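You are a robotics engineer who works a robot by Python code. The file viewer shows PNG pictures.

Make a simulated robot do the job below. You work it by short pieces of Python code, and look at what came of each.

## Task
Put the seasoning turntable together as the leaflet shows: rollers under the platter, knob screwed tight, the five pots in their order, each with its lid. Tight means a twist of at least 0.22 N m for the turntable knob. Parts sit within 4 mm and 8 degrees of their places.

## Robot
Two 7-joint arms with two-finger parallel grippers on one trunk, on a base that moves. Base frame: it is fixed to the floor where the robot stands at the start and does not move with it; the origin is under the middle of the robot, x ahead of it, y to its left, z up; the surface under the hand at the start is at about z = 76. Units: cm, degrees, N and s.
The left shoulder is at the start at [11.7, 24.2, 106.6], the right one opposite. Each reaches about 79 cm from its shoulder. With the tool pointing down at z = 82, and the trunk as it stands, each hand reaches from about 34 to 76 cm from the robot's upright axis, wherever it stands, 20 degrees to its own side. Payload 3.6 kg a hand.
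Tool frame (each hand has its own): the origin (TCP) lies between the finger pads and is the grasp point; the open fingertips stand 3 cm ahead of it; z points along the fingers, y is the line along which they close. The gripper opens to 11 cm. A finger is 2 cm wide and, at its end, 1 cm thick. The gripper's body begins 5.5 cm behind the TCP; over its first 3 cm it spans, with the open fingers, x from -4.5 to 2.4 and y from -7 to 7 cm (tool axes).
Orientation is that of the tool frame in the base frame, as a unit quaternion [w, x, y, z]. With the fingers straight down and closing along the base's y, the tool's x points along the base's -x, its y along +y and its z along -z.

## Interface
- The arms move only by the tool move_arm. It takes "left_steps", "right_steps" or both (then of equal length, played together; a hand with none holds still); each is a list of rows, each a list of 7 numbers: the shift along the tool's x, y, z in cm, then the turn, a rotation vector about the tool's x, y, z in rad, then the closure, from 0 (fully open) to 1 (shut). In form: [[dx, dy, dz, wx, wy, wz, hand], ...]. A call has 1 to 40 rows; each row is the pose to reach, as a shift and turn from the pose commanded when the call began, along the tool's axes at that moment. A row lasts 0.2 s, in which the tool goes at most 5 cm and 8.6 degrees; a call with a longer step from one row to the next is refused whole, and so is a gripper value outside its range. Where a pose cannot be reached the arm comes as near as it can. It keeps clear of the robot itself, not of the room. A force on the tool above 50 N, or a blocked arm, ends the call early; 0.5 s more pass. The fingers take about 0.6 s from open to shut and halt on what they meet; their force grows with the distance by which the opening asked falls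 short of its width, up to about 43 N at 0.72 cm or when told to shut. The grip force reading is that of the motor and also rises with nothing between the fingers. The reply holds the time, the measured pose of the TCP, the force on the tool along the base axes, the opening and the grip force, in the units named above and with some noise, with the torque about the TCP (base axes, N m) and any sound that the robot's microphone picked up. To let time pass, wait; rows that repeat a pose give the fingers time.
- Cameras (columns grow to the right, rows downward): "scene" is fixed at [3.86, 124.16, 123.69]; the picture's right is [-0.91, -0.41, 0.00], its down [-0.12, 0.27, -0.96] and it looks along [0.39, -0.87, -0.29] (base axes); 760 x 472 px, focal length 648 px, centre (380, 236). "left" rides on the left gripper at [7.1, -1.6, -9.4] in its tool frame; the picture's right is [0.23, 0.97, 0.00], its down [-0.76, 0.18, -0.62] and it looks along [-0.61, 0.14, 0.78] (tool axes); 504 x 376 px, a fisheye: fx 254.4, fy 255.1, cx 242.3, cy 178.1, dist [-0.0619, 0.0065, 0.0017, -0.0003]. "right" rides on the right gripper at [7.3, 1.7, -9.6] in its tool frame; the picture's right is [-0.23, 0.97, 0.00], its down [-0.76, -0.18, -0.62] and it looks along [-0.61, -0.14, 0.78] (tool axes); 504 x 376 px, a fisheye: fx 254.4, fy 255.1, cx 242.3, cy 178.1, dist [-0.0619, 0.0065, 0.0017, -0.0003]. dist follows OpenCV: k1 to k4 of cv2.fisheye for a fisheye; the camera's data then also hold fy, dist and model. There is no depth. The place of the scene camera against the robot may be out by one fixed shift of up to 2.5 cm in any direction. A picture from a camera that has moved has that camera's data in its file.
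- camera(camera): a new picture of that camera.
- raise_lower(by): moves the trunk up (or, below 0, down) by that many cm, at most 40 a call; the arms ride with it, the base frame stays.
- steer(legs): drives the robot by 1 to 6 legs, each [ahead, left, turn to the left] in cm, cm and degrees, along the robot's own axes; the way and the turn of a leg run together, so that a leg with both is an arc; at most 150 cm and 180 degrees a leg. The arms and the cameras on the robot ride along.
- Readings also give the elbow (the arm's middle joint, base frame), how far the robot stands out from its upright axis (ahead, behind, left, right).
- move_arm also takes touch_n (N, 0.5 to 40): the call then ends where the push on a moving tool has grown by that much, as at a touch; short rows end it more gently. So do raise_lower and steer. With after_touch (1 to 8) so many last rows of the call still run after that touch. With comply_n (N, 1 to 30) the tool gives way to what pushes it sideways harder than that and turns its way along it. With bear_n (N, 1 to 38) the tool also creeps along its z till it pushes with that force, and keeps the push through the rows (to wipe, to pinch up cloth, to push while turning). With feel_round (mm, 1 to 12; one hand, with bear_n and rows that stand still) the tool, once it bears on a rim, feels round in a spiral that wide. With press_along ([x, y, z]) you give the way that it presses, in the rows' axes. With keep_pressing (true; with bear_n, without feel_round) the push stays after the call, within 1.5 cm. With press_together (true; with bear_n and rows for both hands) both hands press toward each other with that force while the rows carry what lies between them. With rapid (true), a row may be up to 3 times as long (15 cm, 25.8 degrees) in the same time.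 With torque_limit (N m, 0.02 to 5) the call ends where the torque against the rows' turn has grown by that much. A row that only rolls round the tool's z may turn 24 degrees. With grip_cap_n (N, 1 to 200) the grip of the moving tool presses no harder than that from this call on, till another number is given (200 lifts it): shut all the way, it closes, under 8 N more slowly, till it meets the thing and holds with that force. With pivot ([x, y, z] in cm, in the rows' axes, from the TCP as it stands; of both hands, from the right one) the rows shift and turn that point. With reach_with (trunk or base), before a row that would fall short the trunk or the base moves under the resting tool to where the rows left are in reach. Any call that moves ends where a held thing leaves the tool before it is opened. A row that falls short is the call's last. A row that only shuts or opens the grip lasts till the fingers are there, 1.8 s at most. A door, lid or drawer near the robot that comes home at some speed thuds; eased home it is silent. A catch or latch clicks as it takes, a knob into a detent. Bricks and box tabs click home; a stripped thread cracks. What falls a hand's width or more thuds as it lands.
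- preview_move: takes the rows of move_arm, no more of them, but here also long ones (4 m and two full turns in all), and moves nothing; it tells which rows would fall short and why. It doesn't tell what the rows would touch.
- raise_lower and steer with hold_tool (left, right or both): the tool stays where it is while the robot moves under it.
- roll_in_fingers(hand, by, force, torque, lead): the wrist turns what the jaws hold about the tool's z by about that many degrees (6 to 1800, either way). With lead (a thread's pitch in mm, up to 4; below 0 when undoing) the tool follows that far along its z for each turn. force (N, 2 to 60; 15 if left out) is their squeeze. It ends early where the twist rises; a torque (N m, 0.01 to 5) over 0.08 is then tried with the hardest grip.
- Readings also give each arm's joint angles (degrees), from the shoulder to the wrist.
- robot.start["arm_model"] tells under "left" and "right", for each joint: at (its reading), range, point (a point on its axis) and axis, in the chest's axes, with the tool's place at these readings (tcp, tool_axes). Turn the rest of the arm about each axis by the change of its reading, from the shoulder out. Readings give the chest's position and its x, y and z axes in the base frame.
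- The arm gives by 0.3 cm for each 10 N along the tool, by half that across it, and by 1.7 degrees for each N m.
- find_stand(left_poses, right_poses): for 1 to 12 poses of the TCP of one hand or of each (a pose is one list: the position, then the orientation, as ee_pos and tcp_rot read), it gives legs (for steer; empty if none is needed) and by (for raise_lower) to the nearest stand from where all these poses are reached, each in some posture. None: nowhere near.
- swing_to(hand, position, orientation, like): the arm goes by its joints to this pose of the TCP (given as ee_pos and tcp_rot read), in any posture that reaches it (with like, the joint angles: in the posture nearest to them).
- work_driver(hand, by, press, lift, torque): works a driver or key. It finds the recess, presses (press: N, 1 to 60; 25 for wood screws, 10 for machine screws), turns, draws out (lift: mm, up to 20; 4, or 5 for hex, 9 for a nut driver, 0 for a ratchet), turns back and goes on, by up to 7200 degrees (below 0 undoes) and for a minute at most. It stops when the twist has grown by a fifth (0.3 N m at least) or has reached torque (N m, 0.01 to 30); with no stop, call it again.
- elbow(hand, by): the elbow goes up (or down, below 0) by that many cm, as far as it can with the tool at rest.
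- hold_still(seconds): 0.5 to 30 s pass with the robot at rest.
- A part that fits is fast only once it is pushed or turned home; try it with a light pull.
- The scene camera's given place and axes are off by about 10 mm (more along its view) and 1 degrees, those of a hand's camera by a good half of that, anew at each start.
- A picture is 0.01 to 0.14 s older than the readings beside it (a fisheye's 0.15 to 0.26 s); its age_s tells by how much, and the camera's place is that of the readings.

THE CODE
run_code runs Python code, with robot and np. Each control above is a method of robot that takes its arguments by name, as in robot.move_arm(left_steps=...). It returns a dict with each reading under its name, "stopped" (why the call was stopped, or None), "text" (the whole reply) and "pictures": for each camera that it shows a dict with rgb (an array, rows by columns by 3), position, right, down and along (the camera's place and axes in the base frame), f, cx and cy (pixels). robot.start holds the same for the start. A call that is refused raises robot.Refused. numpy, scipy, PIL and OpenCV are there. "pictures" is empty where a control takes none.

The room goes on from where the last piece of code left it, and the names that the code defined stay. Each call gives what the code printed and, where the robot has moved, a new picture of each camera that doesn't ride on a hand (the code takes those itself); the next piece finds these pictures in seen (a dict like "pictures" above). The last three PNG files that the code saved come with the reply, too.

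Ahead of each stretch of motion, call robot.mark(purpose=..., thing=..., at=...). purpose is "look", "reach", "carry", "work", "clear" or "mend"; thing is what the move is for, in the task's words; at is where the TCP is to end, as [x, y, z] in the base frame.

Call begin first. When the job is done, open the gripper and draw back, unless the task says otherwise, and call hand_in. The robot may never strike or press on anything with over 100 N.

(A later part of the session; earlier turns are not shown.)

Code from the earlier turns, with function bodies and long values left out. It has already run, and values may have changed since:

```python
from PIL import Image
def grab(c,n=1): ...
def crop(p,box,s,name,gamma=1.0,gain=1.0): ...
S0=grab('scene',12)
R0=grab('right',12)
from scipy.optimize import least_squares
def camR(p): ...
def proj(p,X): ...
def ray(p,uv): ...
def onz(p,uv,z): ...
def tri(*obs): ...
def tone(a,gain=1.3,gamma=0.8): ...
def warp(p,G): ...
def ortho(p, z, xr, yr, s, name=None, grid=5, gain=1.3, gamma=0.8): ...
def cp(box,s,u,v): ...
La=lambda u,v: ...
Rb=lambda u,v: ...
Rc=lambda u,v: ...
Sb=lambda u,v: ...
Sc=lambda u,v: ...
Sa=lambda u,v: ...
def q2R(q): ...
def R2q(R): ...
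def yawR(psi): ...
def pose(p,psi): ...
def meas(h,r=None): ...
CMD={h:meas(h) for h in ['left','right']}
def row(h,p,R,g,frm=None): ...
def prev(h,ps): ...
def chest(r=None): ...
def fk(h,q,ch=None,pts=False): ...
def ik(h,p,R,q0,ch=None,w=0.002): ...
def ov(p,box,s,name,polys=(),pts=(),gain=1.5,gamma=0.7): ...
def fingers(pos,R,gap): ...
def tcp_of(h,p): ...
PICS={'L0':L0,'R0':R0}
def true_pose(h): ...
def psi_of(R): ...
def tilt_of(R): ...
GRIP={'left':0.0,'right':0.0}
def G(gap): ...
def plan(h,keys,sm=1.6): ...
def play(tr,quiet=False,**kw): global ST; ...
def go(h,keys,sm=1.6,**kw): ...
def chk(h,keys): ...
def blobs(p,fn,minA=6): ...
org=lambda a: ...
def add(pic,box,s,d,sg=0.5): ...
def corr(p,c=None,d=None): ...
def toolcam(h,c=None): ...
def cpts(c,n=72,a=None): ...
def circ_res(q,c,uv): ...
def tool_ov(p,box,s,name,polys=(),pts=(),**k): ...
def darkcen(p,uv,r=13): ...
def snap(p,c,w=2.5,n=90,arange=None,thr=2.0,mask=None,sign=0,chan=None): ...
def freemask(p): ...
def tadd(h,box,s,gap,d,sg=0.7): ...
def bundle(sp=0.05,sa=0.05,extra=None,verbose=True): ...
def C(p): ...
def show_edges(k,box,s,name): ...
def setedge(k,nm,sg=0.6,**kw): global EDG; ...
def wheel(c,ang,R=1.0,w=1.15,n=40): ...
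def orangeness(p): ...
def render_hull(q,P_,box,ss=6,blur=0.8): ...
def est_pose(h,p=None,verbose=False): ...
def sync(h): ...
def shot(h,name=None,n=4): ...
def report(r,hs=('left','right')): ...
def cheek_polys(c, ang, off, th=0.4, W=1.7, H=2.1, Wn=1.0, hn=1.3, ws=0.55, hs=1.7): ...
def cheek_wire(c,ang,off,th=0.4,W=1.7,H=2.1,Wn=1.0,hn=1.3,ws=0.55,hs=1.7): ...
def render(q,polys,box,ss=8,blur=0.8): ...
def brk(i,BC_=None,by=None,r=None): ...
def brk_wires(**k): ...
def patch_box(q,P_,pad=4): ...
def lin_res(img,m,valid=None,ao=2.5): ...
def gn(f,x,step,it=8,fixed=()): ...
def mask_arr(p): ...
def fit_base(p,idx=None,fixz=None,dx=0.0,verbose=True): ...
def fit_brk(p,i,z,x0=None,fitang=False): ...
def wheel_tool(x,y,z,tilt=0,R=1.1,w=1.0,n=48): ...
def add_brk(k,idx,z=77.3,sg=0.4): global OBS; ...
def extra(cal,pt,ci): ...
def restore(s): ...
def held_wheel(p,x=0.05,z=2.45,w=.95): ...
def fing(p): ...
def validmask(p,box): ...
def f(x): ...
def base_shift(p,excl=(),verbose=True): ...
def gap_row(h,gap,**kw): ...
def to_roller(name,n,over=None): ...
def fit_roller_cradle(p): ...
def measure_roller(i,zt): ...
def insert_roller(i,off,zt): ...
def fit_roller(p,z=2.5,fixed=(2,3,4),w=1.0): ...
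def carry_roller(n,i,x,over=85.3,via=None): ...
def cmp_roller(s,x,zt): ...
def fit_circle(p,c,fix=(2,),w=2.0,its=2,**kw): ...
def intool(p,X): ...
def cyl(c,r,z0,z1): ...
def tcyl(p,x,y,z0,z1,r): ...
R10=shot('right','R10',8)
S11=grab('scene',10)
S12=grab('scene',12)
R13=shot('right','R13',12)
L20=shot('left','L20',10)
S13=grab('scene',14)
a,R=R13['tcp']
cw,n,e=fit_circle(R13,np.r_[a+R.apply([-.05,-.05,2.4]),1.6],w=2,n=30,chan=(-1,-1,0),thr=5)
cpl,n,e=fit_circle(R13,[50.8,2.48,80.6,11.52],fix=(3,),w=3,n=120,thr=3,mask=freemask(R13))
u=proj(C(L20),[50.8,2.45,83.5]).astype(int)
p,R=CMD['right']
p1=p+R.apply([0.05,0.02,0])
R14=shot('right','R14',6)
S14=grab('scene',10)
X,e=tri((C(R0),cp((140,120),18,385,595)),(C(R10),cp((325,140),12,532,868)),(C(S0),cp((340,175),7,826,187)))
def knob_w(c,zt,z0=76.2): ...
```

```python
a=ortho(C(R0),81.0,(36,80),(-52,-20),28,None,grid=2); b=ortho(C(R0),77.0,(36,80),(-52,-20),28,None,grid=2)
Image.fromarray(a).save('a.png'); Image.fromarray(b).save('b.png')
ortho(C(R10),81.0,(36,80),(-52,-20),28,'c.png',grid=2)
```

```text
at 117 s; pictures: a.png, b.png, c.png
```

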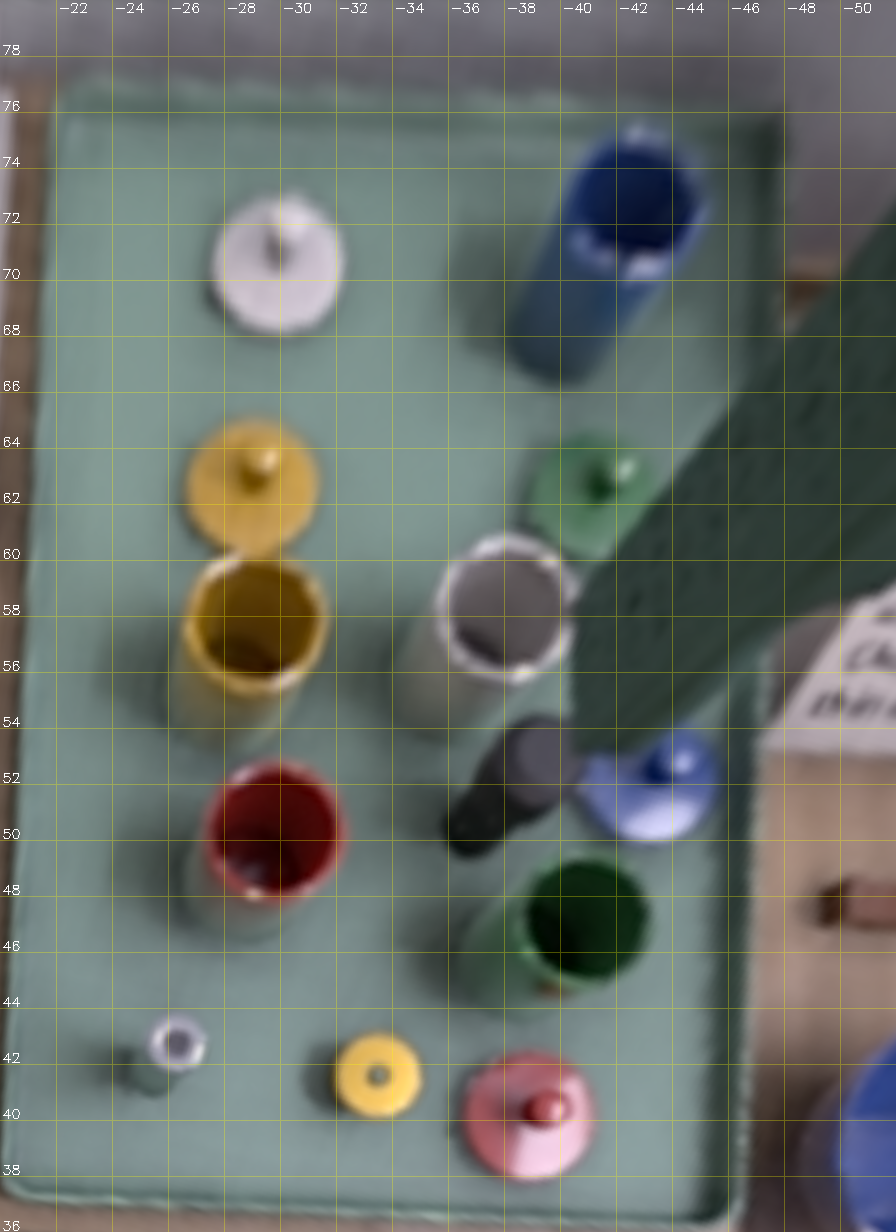

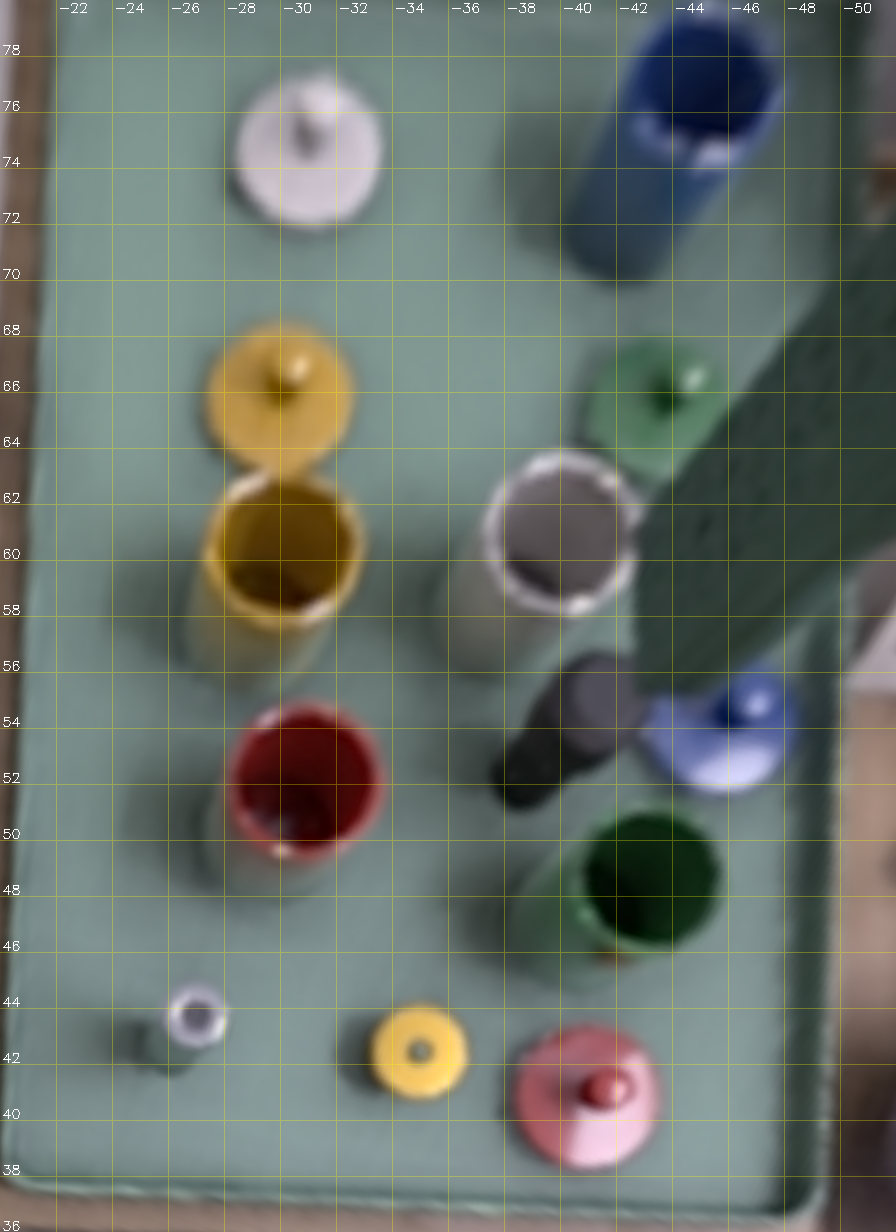

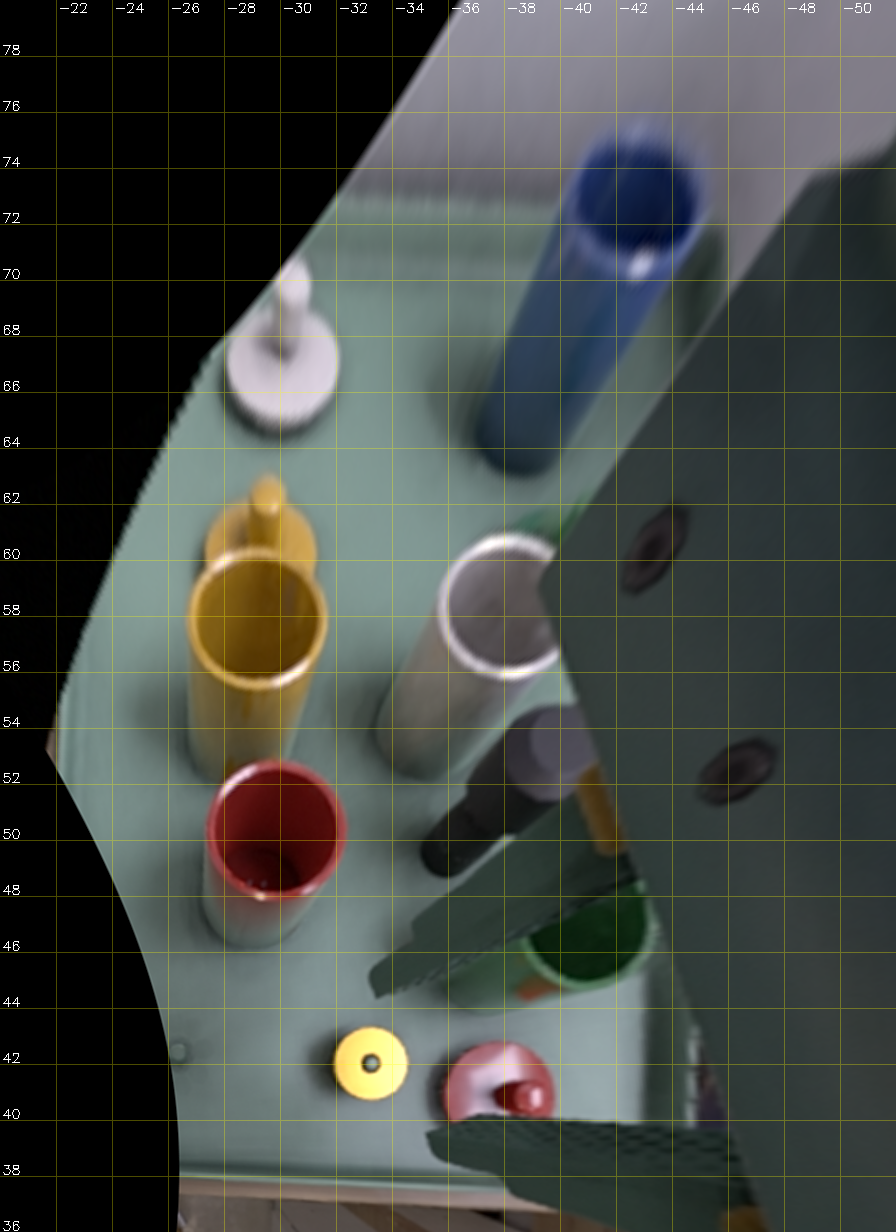

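```python
POT=dict(red=(50.25,-29.8),yellow=(57.8,-29.15),white=(58.35,-38.15),green=(47.15,-41.0),blue=(72.8,-42.7))
LID=dict(white=(74.6,-31.0),yellow=(65.8,-30.0),green=(65.4,-43.5),blue=(54.2,-45.8),red=(40.8,-41.0))
p,R=CMD['right']
robot.mark(purpose='clear',thing='washer',at=[p[0],p[1],88.3])
gap_row('right',4.7,quiet=True)
k=[dict(p=(p[0],p[1],88.6),v=12),dict(p=(52.63,-39.1,87.0),psi=-22,v=22)]
print(chk('right',k))
robot.mark(purpose='reach',thing='knob',at=[52.63,-39.1,82.0])
r=go('right',k,sm=1.6)
R15=shot('right','R15',8); S15=grab('scene',12); S15['h']='scene'; PICS['S15']=S15
ct,n,e=fit_circle(R15,[52.63,-39.1,81.45,1.6],w=3,n=30,thr=2); print(ct,n,e,intool(R15,ct))
def knob_w(c,zt,z0=76.2): return [cpts([c[0],c[1],zt,1.15]),cpts([c[0],c[1],zt-.45,1.6]),cpts([c[0],c[1],zt-2.1,1.6]),cpts([c[0],c[1],z0,1.25])]
ov(C(R15),(60,0,440,270),4,'a.png',knob_w(ct,81.9)+[cpts([*v,81,2.5]) for v in POT.values()],gain=1.6)
crop(R15,(205,70,295,175),11,'b.png',0.6,2.0); crop(S15,(385,222,425,262),20,'c.png',0.7,1.6)
```

```text
(13, 'every row is in reach')
t 121.1 stopped: None
 cam [ 52.68 -39.26  87.09] [0.04 0.06] -21.77  ee [ 52.62 -39.22  87.  ] [-0.09  0.13] -21.79  fk [ 52.69 -39.1   87.16] [0.05 0.19] -21.75
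right pos [ 52.66 -39.21  87.07] psi -21.8 tilt [-0.01  0.12] err [ 0.03 -0.11  0.07] F [-0.1, -0.7, -0.5] M [-0.01, -0.01, 0.01] gap 4.67 gF 0.1 q [128.4, 70.4, -101.7, 104.1, -120.7, 114.7, -162.9]
[ 52.87 -39.25  81.45   1.57] 4 0.01 [-0.21  0.03  5.62]
at 121 s; pictures: scene, a.png, b.png, c.png
```

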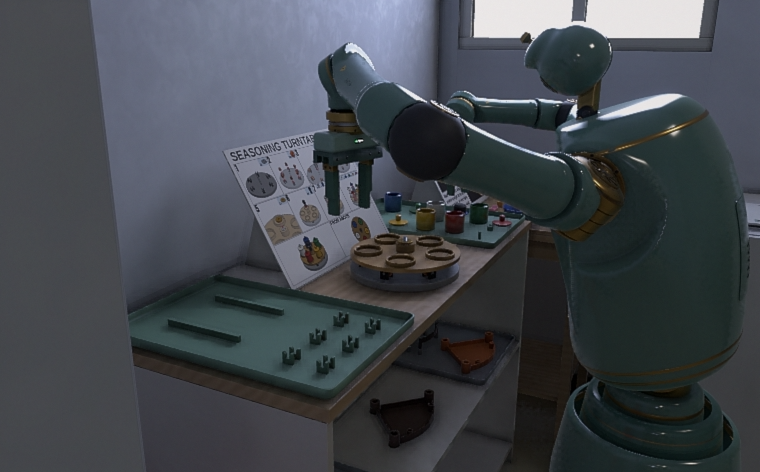

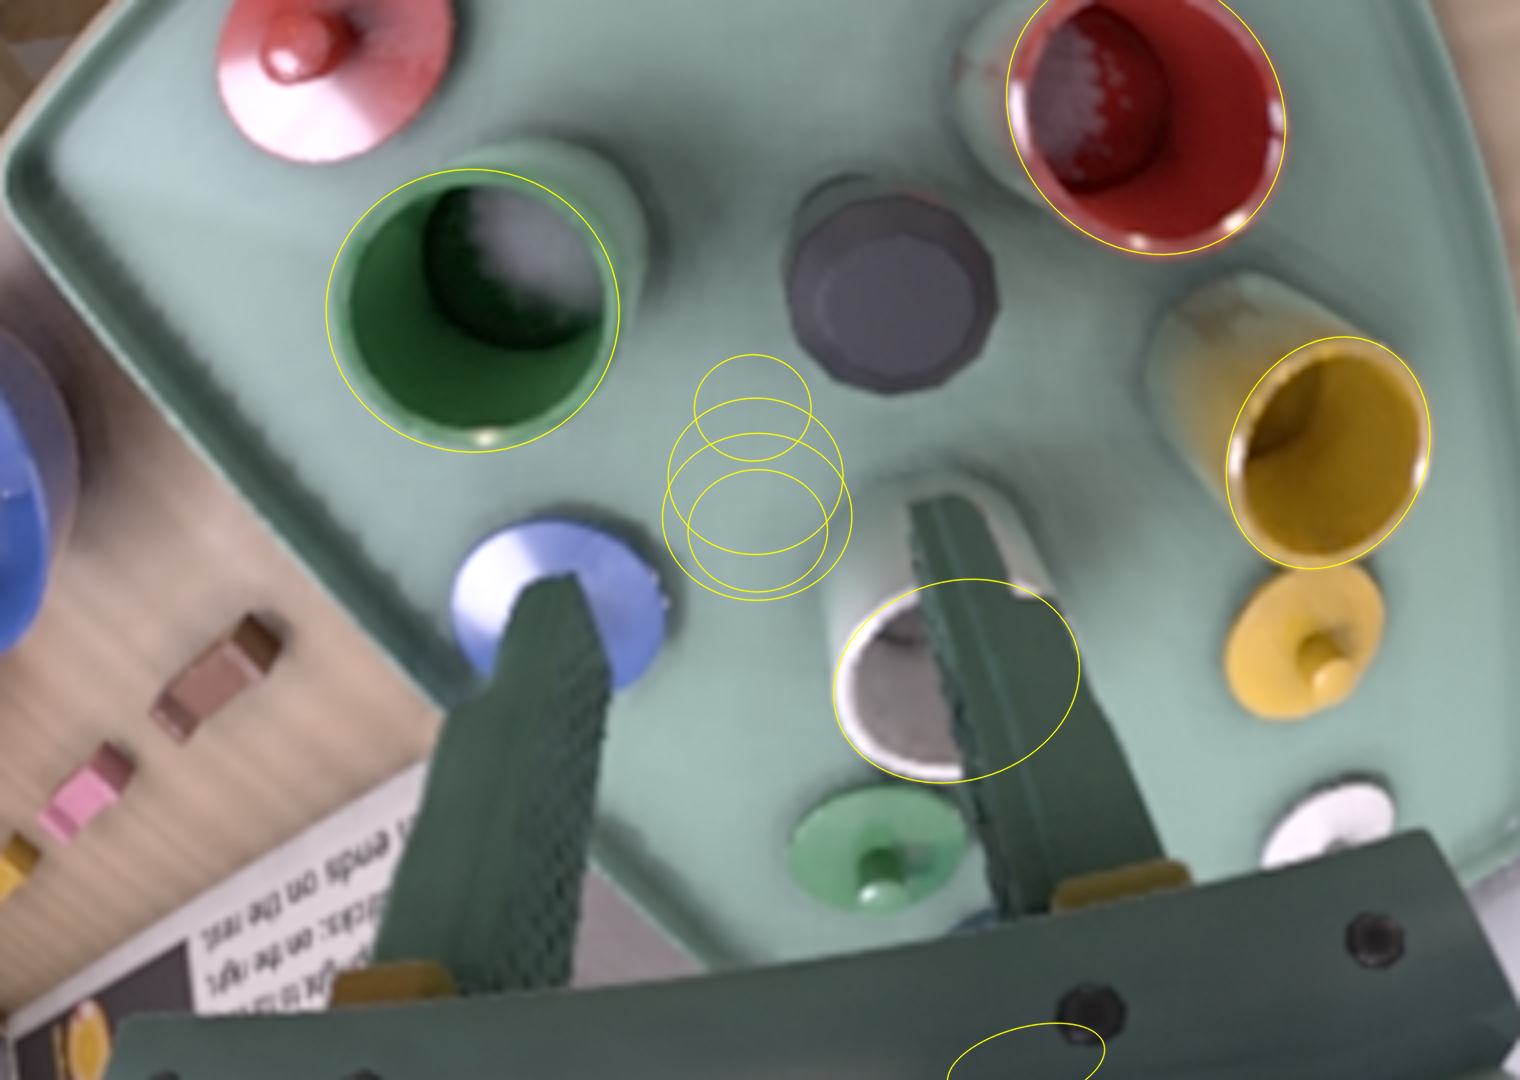

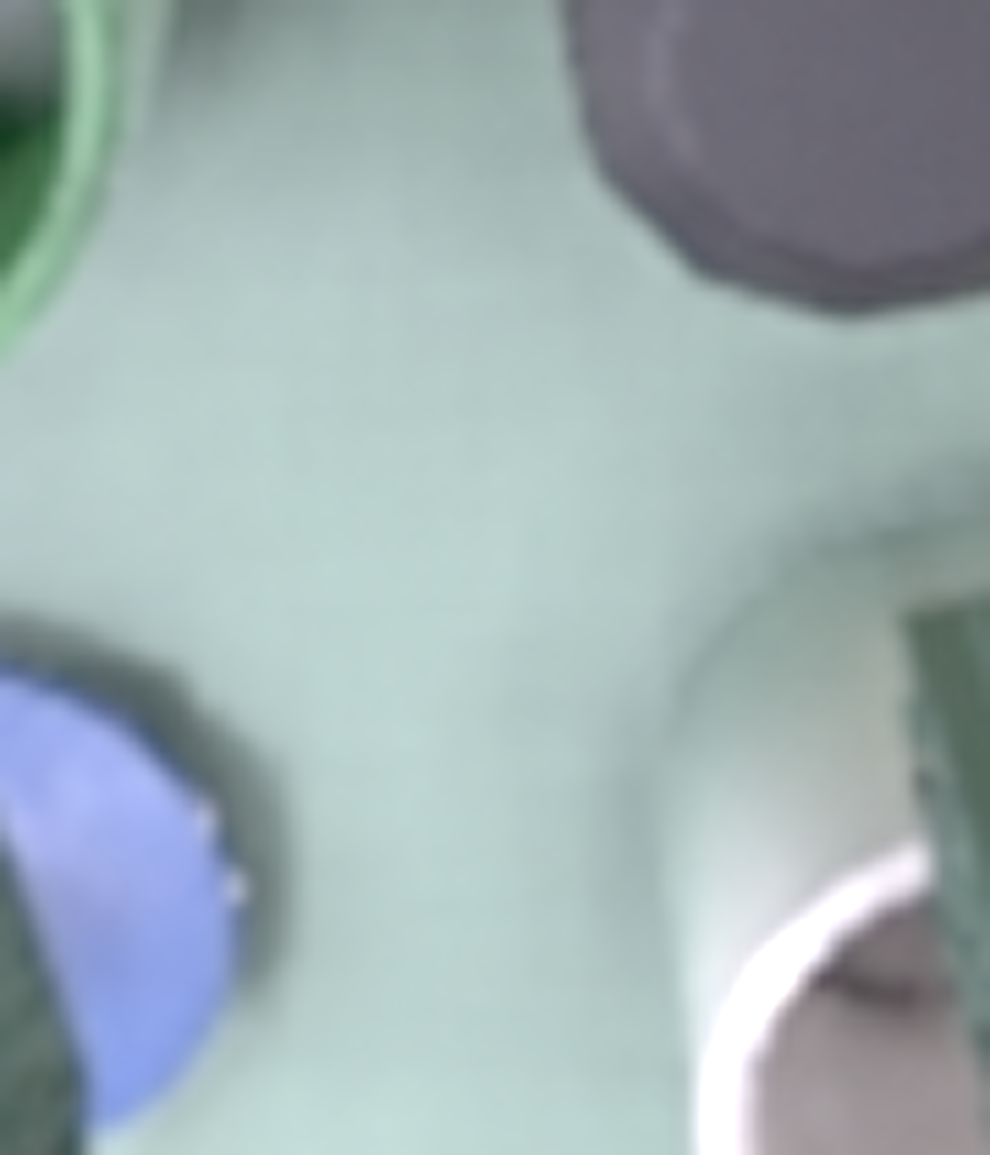

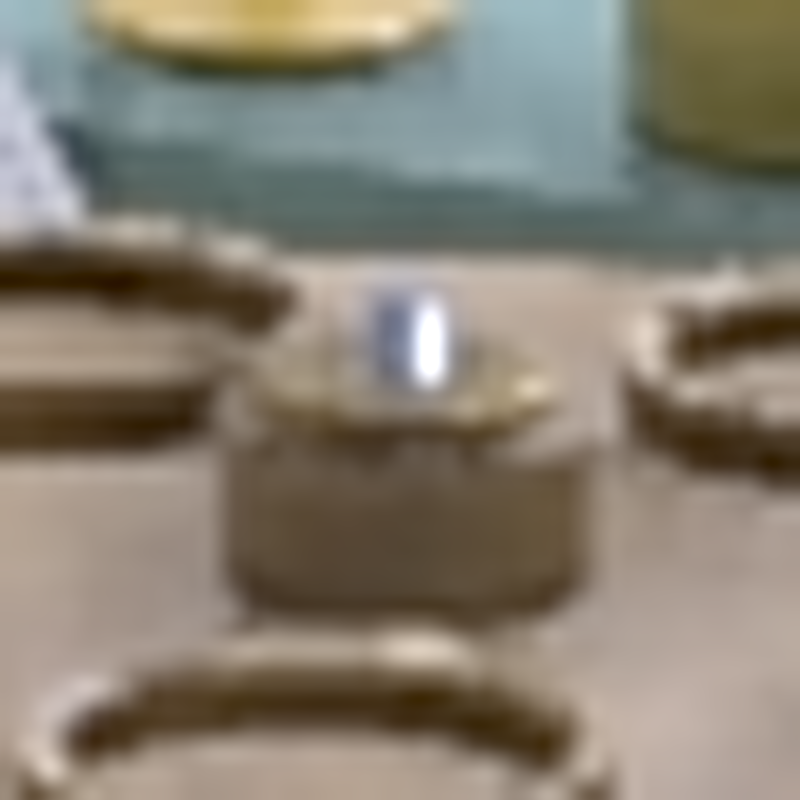

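```python
ims=[]
for S in (S0,S11,S12,S14,S15):
    ims.append(ov(S,(435,185,495,240),6,None,gain=1.6))
Image.fromarray(np.vstack([np.hstack(ims[:3]),np.hstack(ims[3:]+[ims[0]*0])])).save('a.png')
print(onz(C(R15),np.array(cp((60,0),4,897,303)),81.9), onz(C(R15),np.array(cp((60,0),4,850,235)),76.2))
R15b=shot('right',n=6); crop(R15b,(200,20,340,140),9,'b.png',0.7,1.6)
crop(S15,(435,185,495,240),18,'c.png',0.7,1.6)
```

```text
[ 50.76 -35.27  81.9 ] [ 50.75 -35.39  76.2 ]
at 121 s; pictures: a.png, b.png, c.png
```

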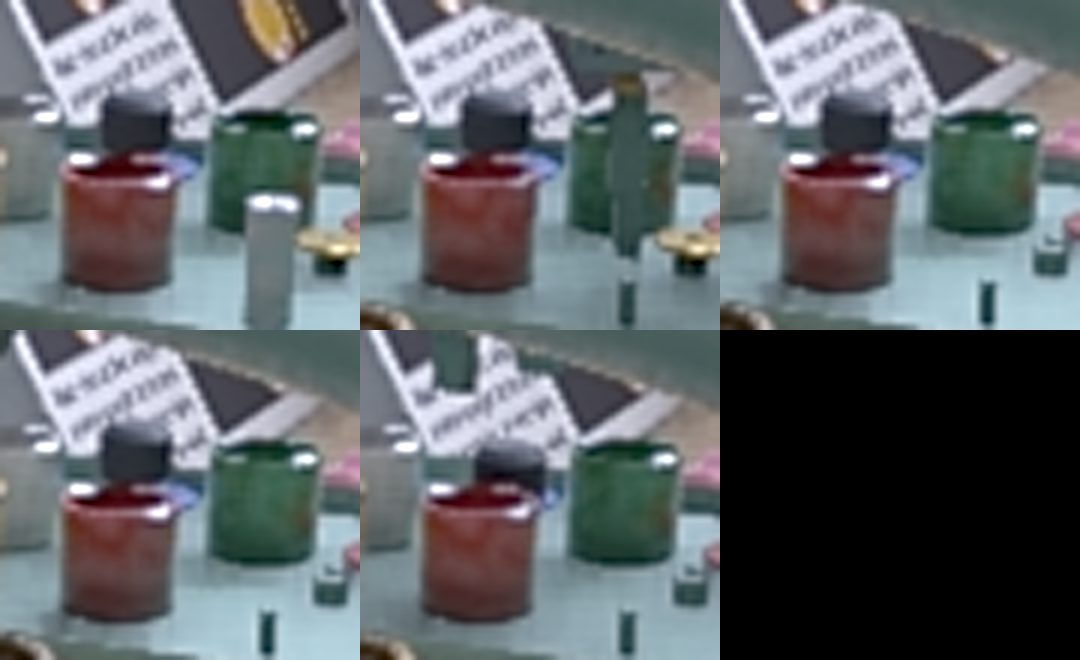

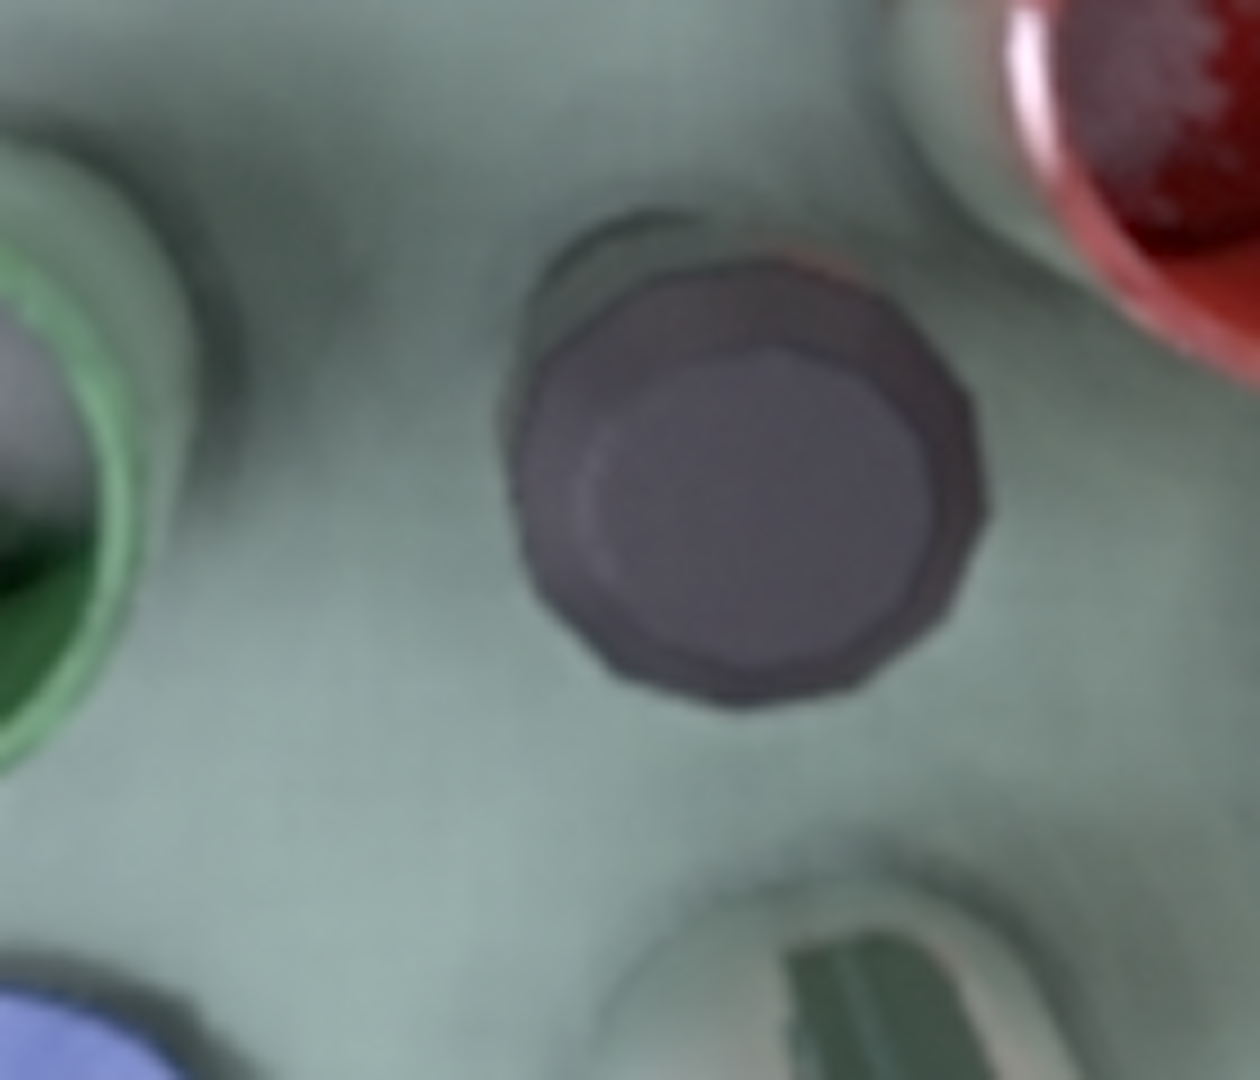

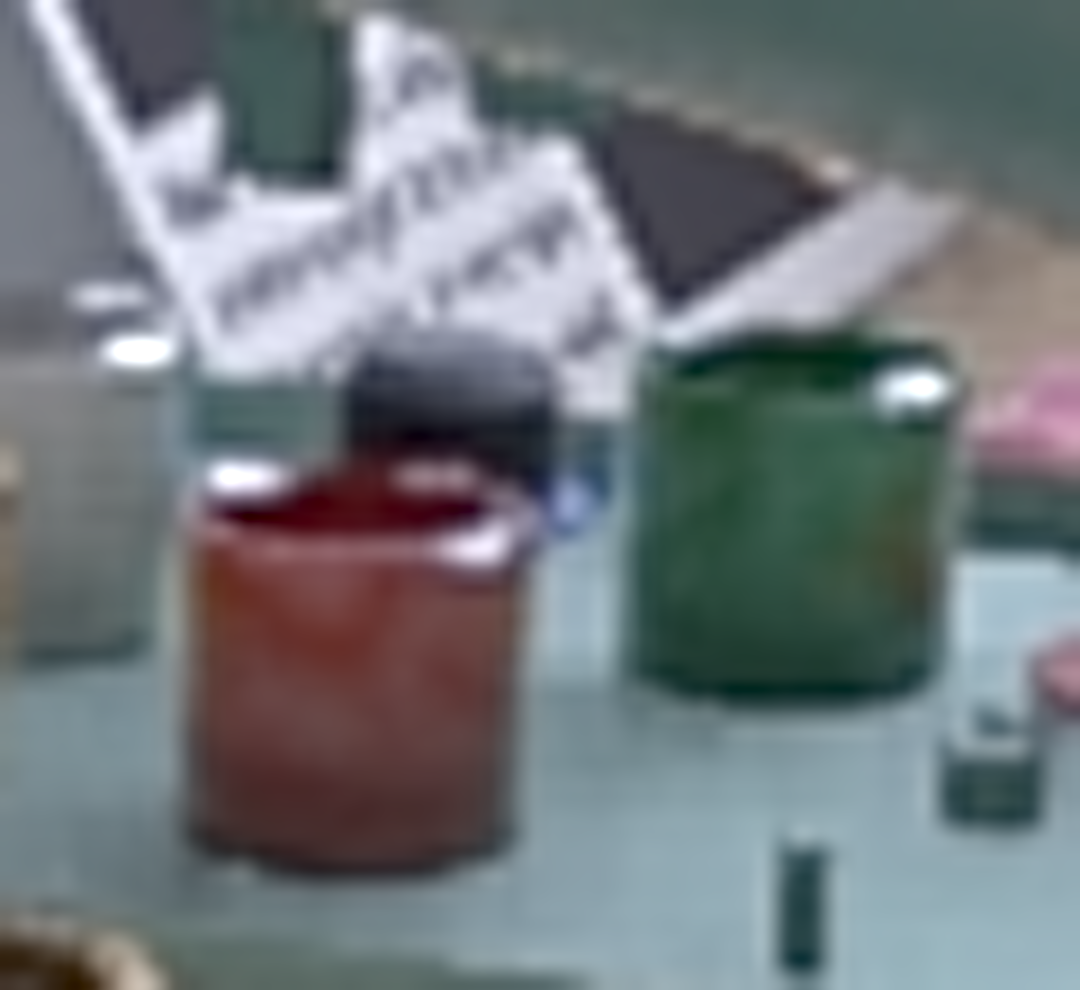

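```python
V=np.array([cp((200,20),9,*v) for v in [(990,510),(945,618),(860,688),(745,712),(615,672),(530,585),(545,355),(640,280),(775,258),(885,300),(968,395)]])
X=onz(C(R15b),V,81.45)
s_=least_squares(lambda x:np.hypot(X[:,0]-x[0],X[:,1]-x[1])-x[2],[50.7,-35.3,1.6]); print(s_.x,s_.fun)
ang=np.degrees(np.arctan2(X[:,1]-s_.x[1],X[:,0]-s_.x[0])); print(ang%30, np.degrees(np.angle(np.exp(1j*np.radians(ang*12)).mean()))/12)
print(tri((C(R15b),cp((200,20),9,756,505)),(C(S15),cp((435,185),18,452,345))))
for k,v in POT.items():
    if k!='blue': print(k,fit_circle(R15,[*v,81,2.5],w=2,n=40,thr=4,mask=freemask(R15)))
```

```text
[ 50.79 -35.27   1.69] [ 0.01  0.    0.01 -0.   -0.02 -0.    0.02  0.    0.   -0.01 -0.01]
[23.81 23.7  25.89 26.78 22.8  22.12 22.44 23.94 22.35 24.79 23.71] -6.166752275512338
(array([ 50.66, -35.3 ,  82.09]), [[-0.5, -0.5], [-0.2, -0.1]])
red (array([ 50.35, -29.81,  81.  ,   2.48]), 28, 0.2)
yellow (array([ 57.87, -29.12,  81.  ,   2.5 ]), 35, 0.12)
white (array([ 58.28, -38.11,  81.  ,   2.49]), 15, 0.16)
green (array([ 47.17, -40.85,  81.  ,   2.49]), 34, 0.09)
at 121 s; pictures: none, as the robot has not moved
```

```python
robot.mark(purpose='reach',thing='knob',at=[50.73,-35.29,82.1])
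r=go('right',[dict(p=(50.73,-35.29,86.0),psi=-81.2,gap=4.7,v=10),dict(p=(50.73,-35.29,82.1),v=7)],sm=1.4)
R16=shot('right','R16',6)
ct,n,e=fit_circle(R16,[50.73,-35.29,81.55,1.63],w=3,n=36,thr=2); print(ct,n,e,intool(R16,ct))
ov(C(R16),(150,60,350,240),7,'a.png',knob_w(ct,82.0)+fing(R16),gain=1.8)
```

```text
t 124.0 stopped: None
 cam [ 50.74 -35.36  82.09] [-0.35 -0.18] -80.98  ee [ 50.75 -35.33  82.15] [-0.4  -0.11] -81.08  fk [ 50.77 -35.26  82.25] [-0.22 -0.2 ] -80.99
right pos [ 50.75 -35.32  82.15] psi -81.0 tilt [-0.34 -0.16] err [ 0.02 -0.03  0.05] F [-0.3, 0.1, -0.8] M [0.02, 0.05, 0.03] gap 4.67 gF 0.0 q [115.0, 70.3, -94.0, 112.8, -123.7, 109.6, -91.9]
[ 50.67 -35.29  81.55   1.63] 31 0.19 [ 0.04 -0.07  0.6 ]
at 124 s; pictures: scene, a.png
```

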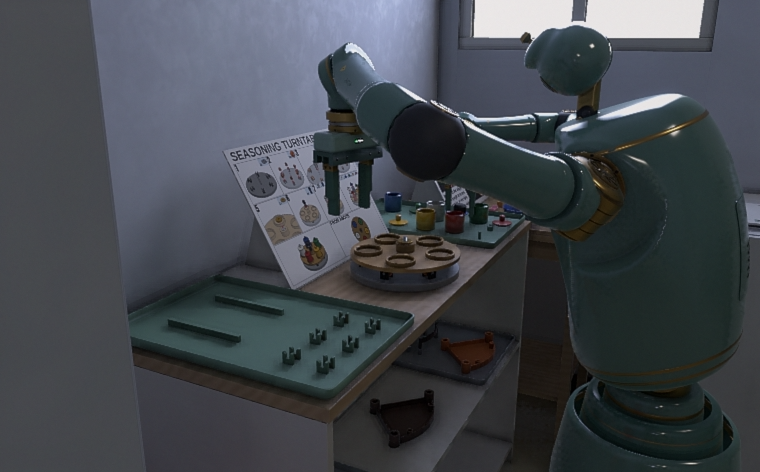

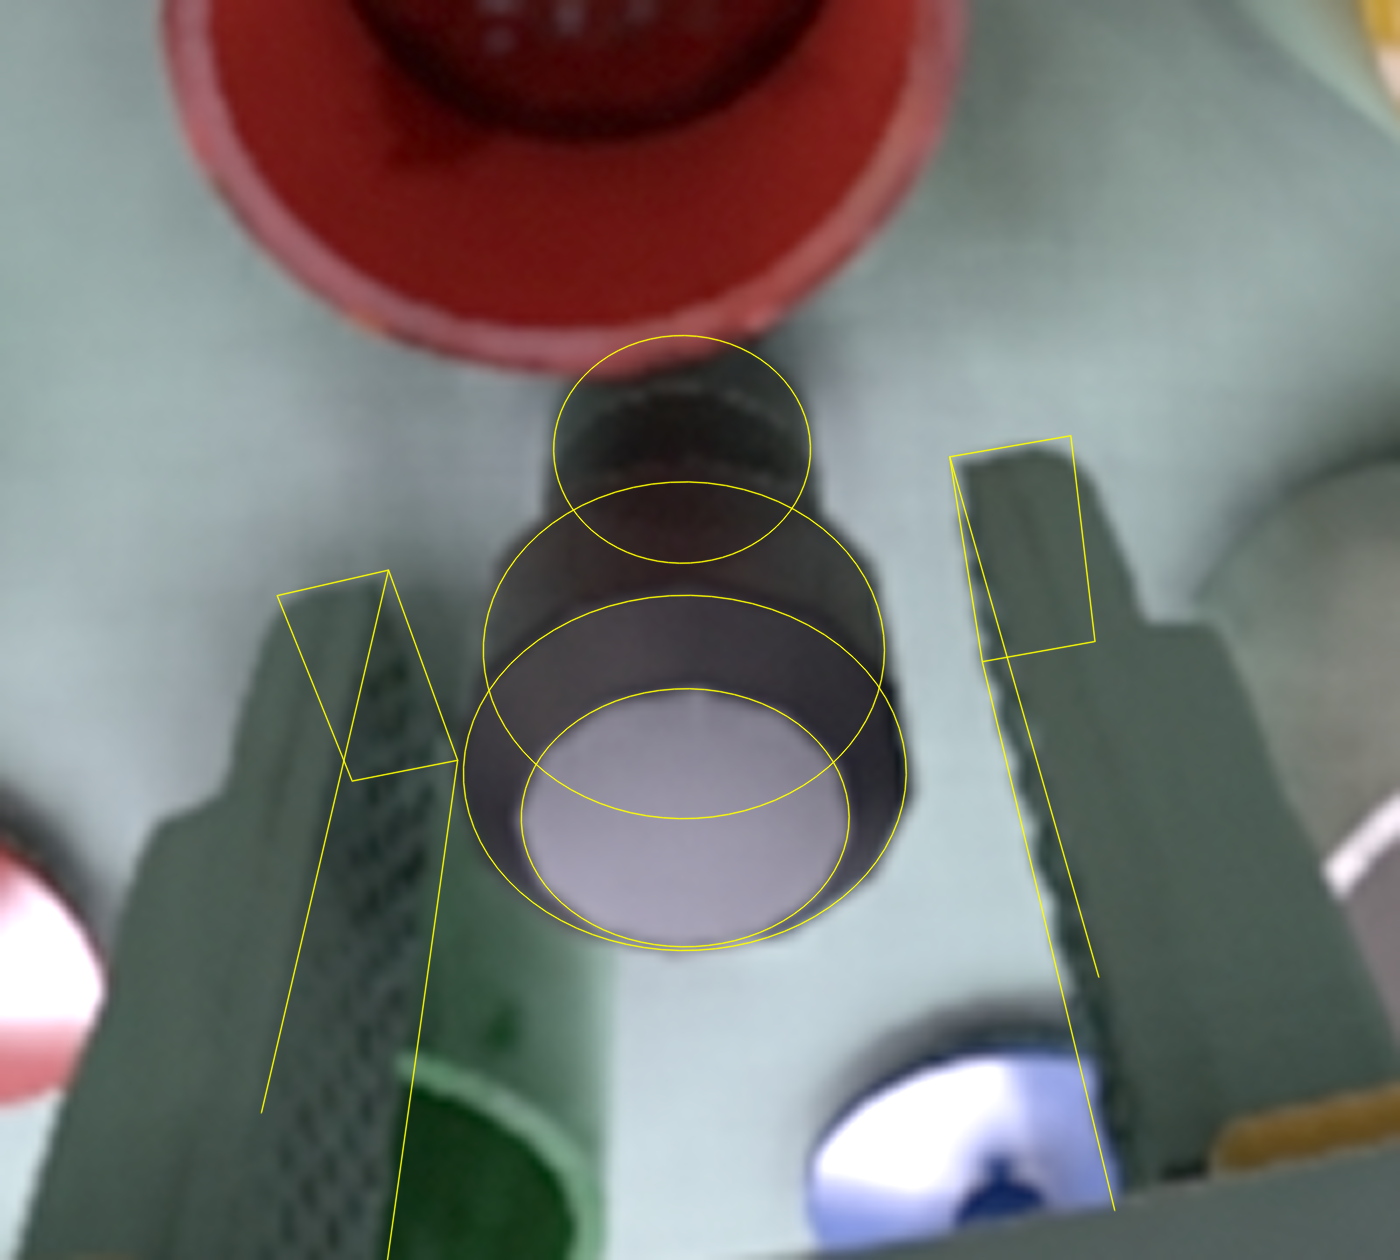

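```python
p,R=CMD['right']
r=play({'right':[(p,R,1.0)]},grip_cap_n=200)
assert 2.7<r['right_finger_gap']<3.4
robot.mark(purpose='carry',thing='knob',at=[50.82,2.45,89.5])
k=[dict(p=p+[0,0,6.8],v=12),dict(p=(50.75,-28,91.0),psi=-68,v=20),dict(p=(50.82,2.45,91.2),psi=-10,v=20),dict(p=(50.82,2.45,90.4),v=5)]
print(chk('right',k))
r=go('right',k,sm=1.5)
R17=shot('right','R17',10); S16=grab('scene',14); S16['h']='scene'; L21=shot('left','L21',8)
a,R=R17['tcp']
ct,n,e=fit_circle(R17,np.r_[a+R.apply([0.03,-.04,.15]),1.15],w=2,n=36,chan=(-1,-1,-1),thr=2); print('top',ct,n,e,intool(R17,ct))
cb,n,e=fit_circle(R17,np.r_[a+R.apply([0.03,-.04,5.9]),1.27],fix=(2,3),w=3,n=24,arange=(100,240),chan=(1,1,0),thr=3); print('bottom',cb,n,e,intool(R17,cb))
cpl,n,e=fit_circle(R17,[50.8,2.48,80.6,11.52],fix=(3,),w=3,n=120,thr=3,mask=freemask(R17)); print('platter',cpl,n,e,intool(R17,cpl))
ov(C(R17),(190,55,310,205),8,'a.png',[cpts(ct),cpts(cb)]+[(cpts([cpl[0],cpl[1],z,r_]),(0,255,255)) for z,r_ in[(cpl[2]+1.84,2.0),(cpl[2]+2.25,1.6)]],gain=1.8)
crop(S16,(385,205,425,260),18,'b.png',0.7,1.7)
u=proj(C(L21),[50.8,2.45,84.5]).astype(int)
ov(C(L21),(u[0]-25,u[1]-25,u[0]+25,u[1]+25),18,'c.png',[cpts(cb),(cpts([cb[0],cb[1],82.52,2.0]),(0,255,255))])
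```

```text
t 124.6 stopped: None
 cam [ 50.72 -35.47  82.13] [ 0.01 -0.02] -81.00  ee [ 50.77 -35.34  82.18] [0. 0.] -81.08  fk [ 50.77 -35.28  82.24] [-0.03 -0.06] -81.03
right pos [ 50.75 -35.38  82.18] psi -81.0 tilt [-0.   -0.02] err [ 0.02 -0.09  0.08] F [1.7, 0.2, 0.6] M [0.03, -0.09, 0.0] gap 3.2 gF 42.4 q [114.9, 70.5, -93.9, 112.9, -123.6, 109.3, -91.8]
{'left_mean force': [-0.08, 0.19, -0.03], 'right_mean force': [-0.01, 0.09, 0.71]}
(15, 'every row is in reach')
t 128.0 stopped: None
 cam [50.95  2.26 90.47] [-0.01 -0.2 ] -10.09  ee [50.83  2.45 90.37] [-0.13 -0.22] -9.98  fk [50.88  2.4  90.43] [ 0.   -0.25] -10.09
right pos [50.89  2.37 90.42] psi -10.0 tilt [-0.05 -0.22] err [ 0.07 -0.08  0.02] F [-0.1, -0.4, -1.2] M [0.03, 0.01, 0.02] gap 3.2 gF 43.0 q [124.1, 8.4, -89.9, 91.6, -113.0, 112.3, -123.2]
top [50.82  2.36 90.27  1.08] 29 0.34 [ 0.06 -0.02  0.15]
bottom [50.78  2.29 84.52  1.27] 24 0.12 [ 0.09 -0.07  5.9 ]
platter [50.83  2.41 80.62 11.52] 57 0.08 [0.06 0.07 9.8 ]
at 128 s; pictures: scene, a.png, b.png, c.png
```

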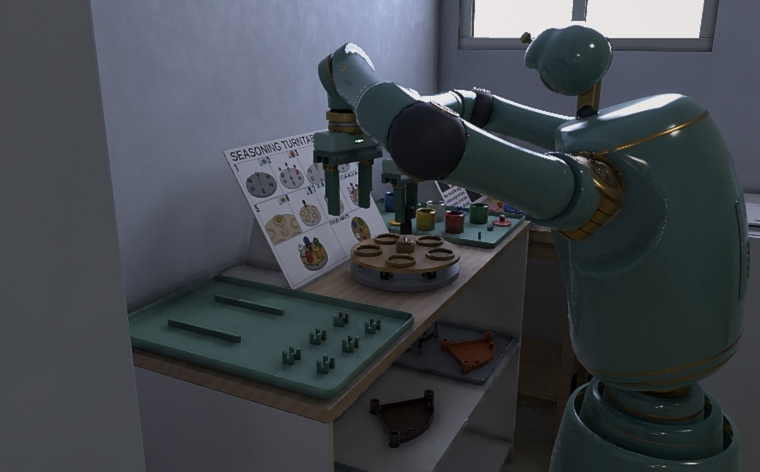

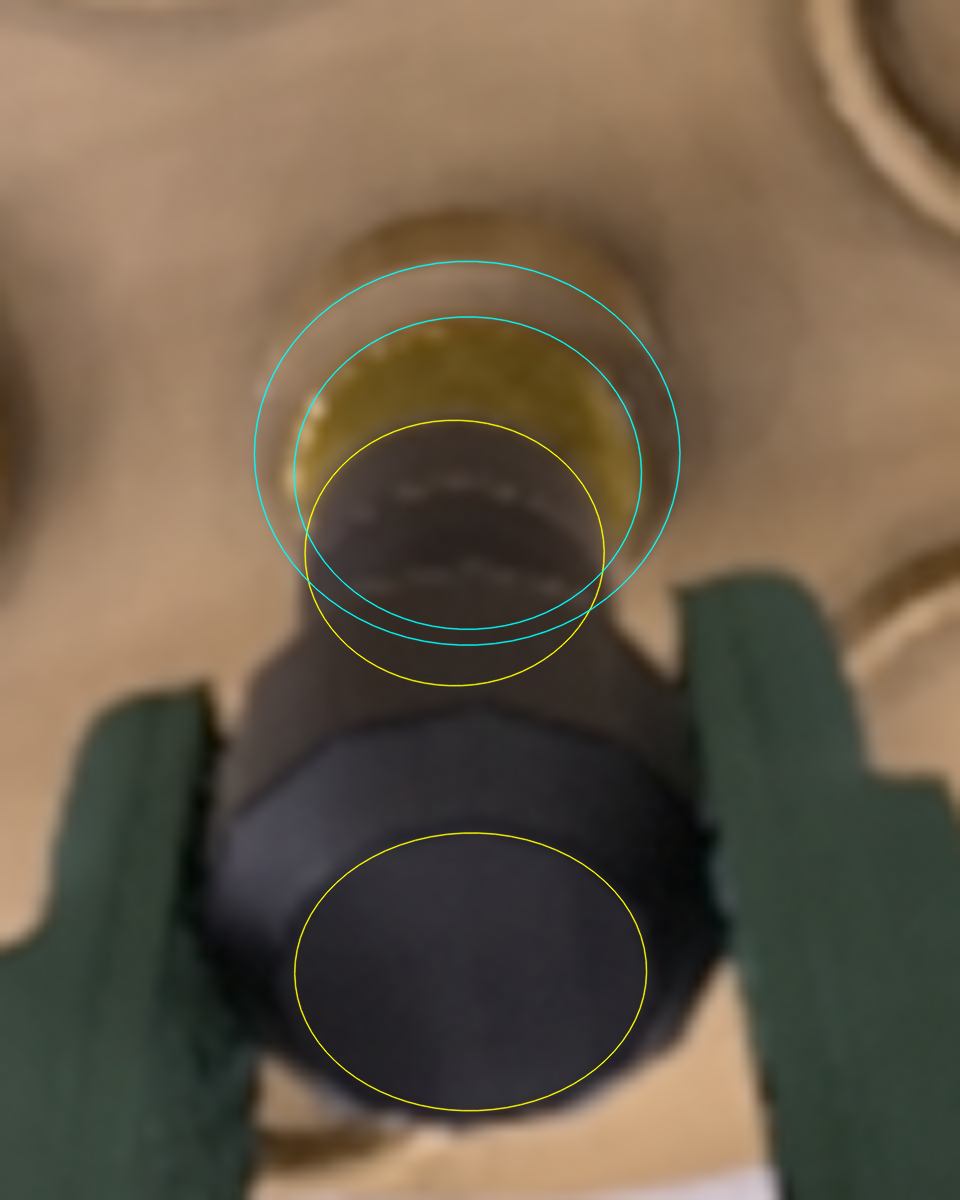

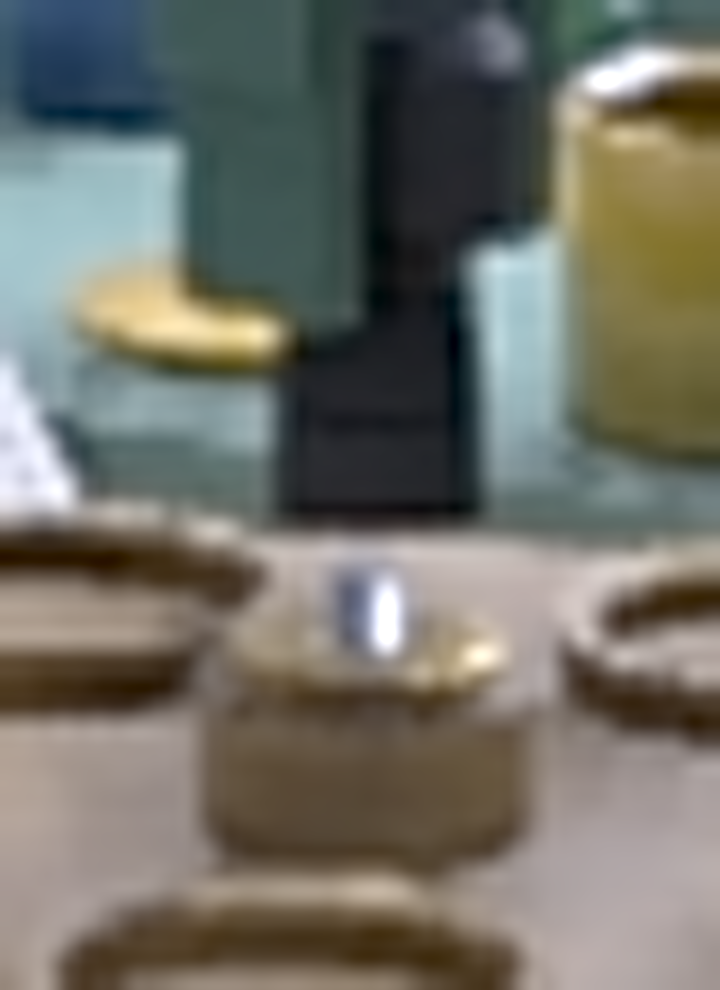

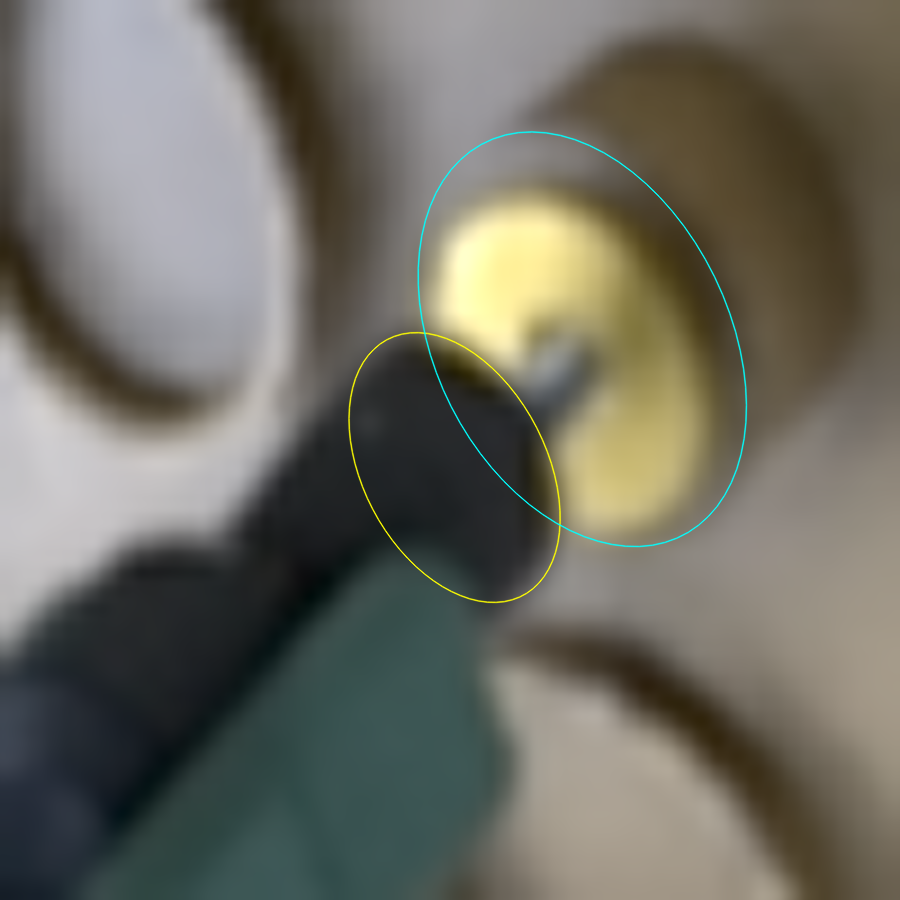

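```python
print(CMD['right'], GRIP)
print(est_pose('right'))
```

```text
(array([50.82,  2.45, 90.4 ]), Rotation.from_matrix(array([[-0.98,  0.17,  0.  ],
                            [ 0.17,  0.98,  0.  ],
                            [ 0.  ,  0.  , -1.  ]]))) {'left': 0.4727272727272728, 'right': 1.0}
(array([50.89,  2.37, 90.42]), Rotation.from_matrix(array([[-0.98,  0.17, -0.  ],
                            [ 0.17,  0.98, -0.  ],
                            [ 0.  , -0.  , -1.  ]])))
at 128 s; pictures: none, as the robot has not moved
```

```python
ps=grab('scene',4); ps['h']='scene'
c=C(ps)
u=proj(c,np.array([50.85,2.45,84.5]))
print(u)
u=np.array(u).ravel()
crop(ps,(int(u[0]-50),int(u[1]-45),int(u[0]+50),int(u[1]+35)),9,'s1.png')
pr=shot('right')
crop(pr,(0,0,504,376),2,'r1.png')
pl=shot('left')
crop(pl,(0,0,504,376),2,'l1.png')
```

```text
[404.3  232.33]
at 128 s; pictures: s1.png, r1.png, l1.png
```

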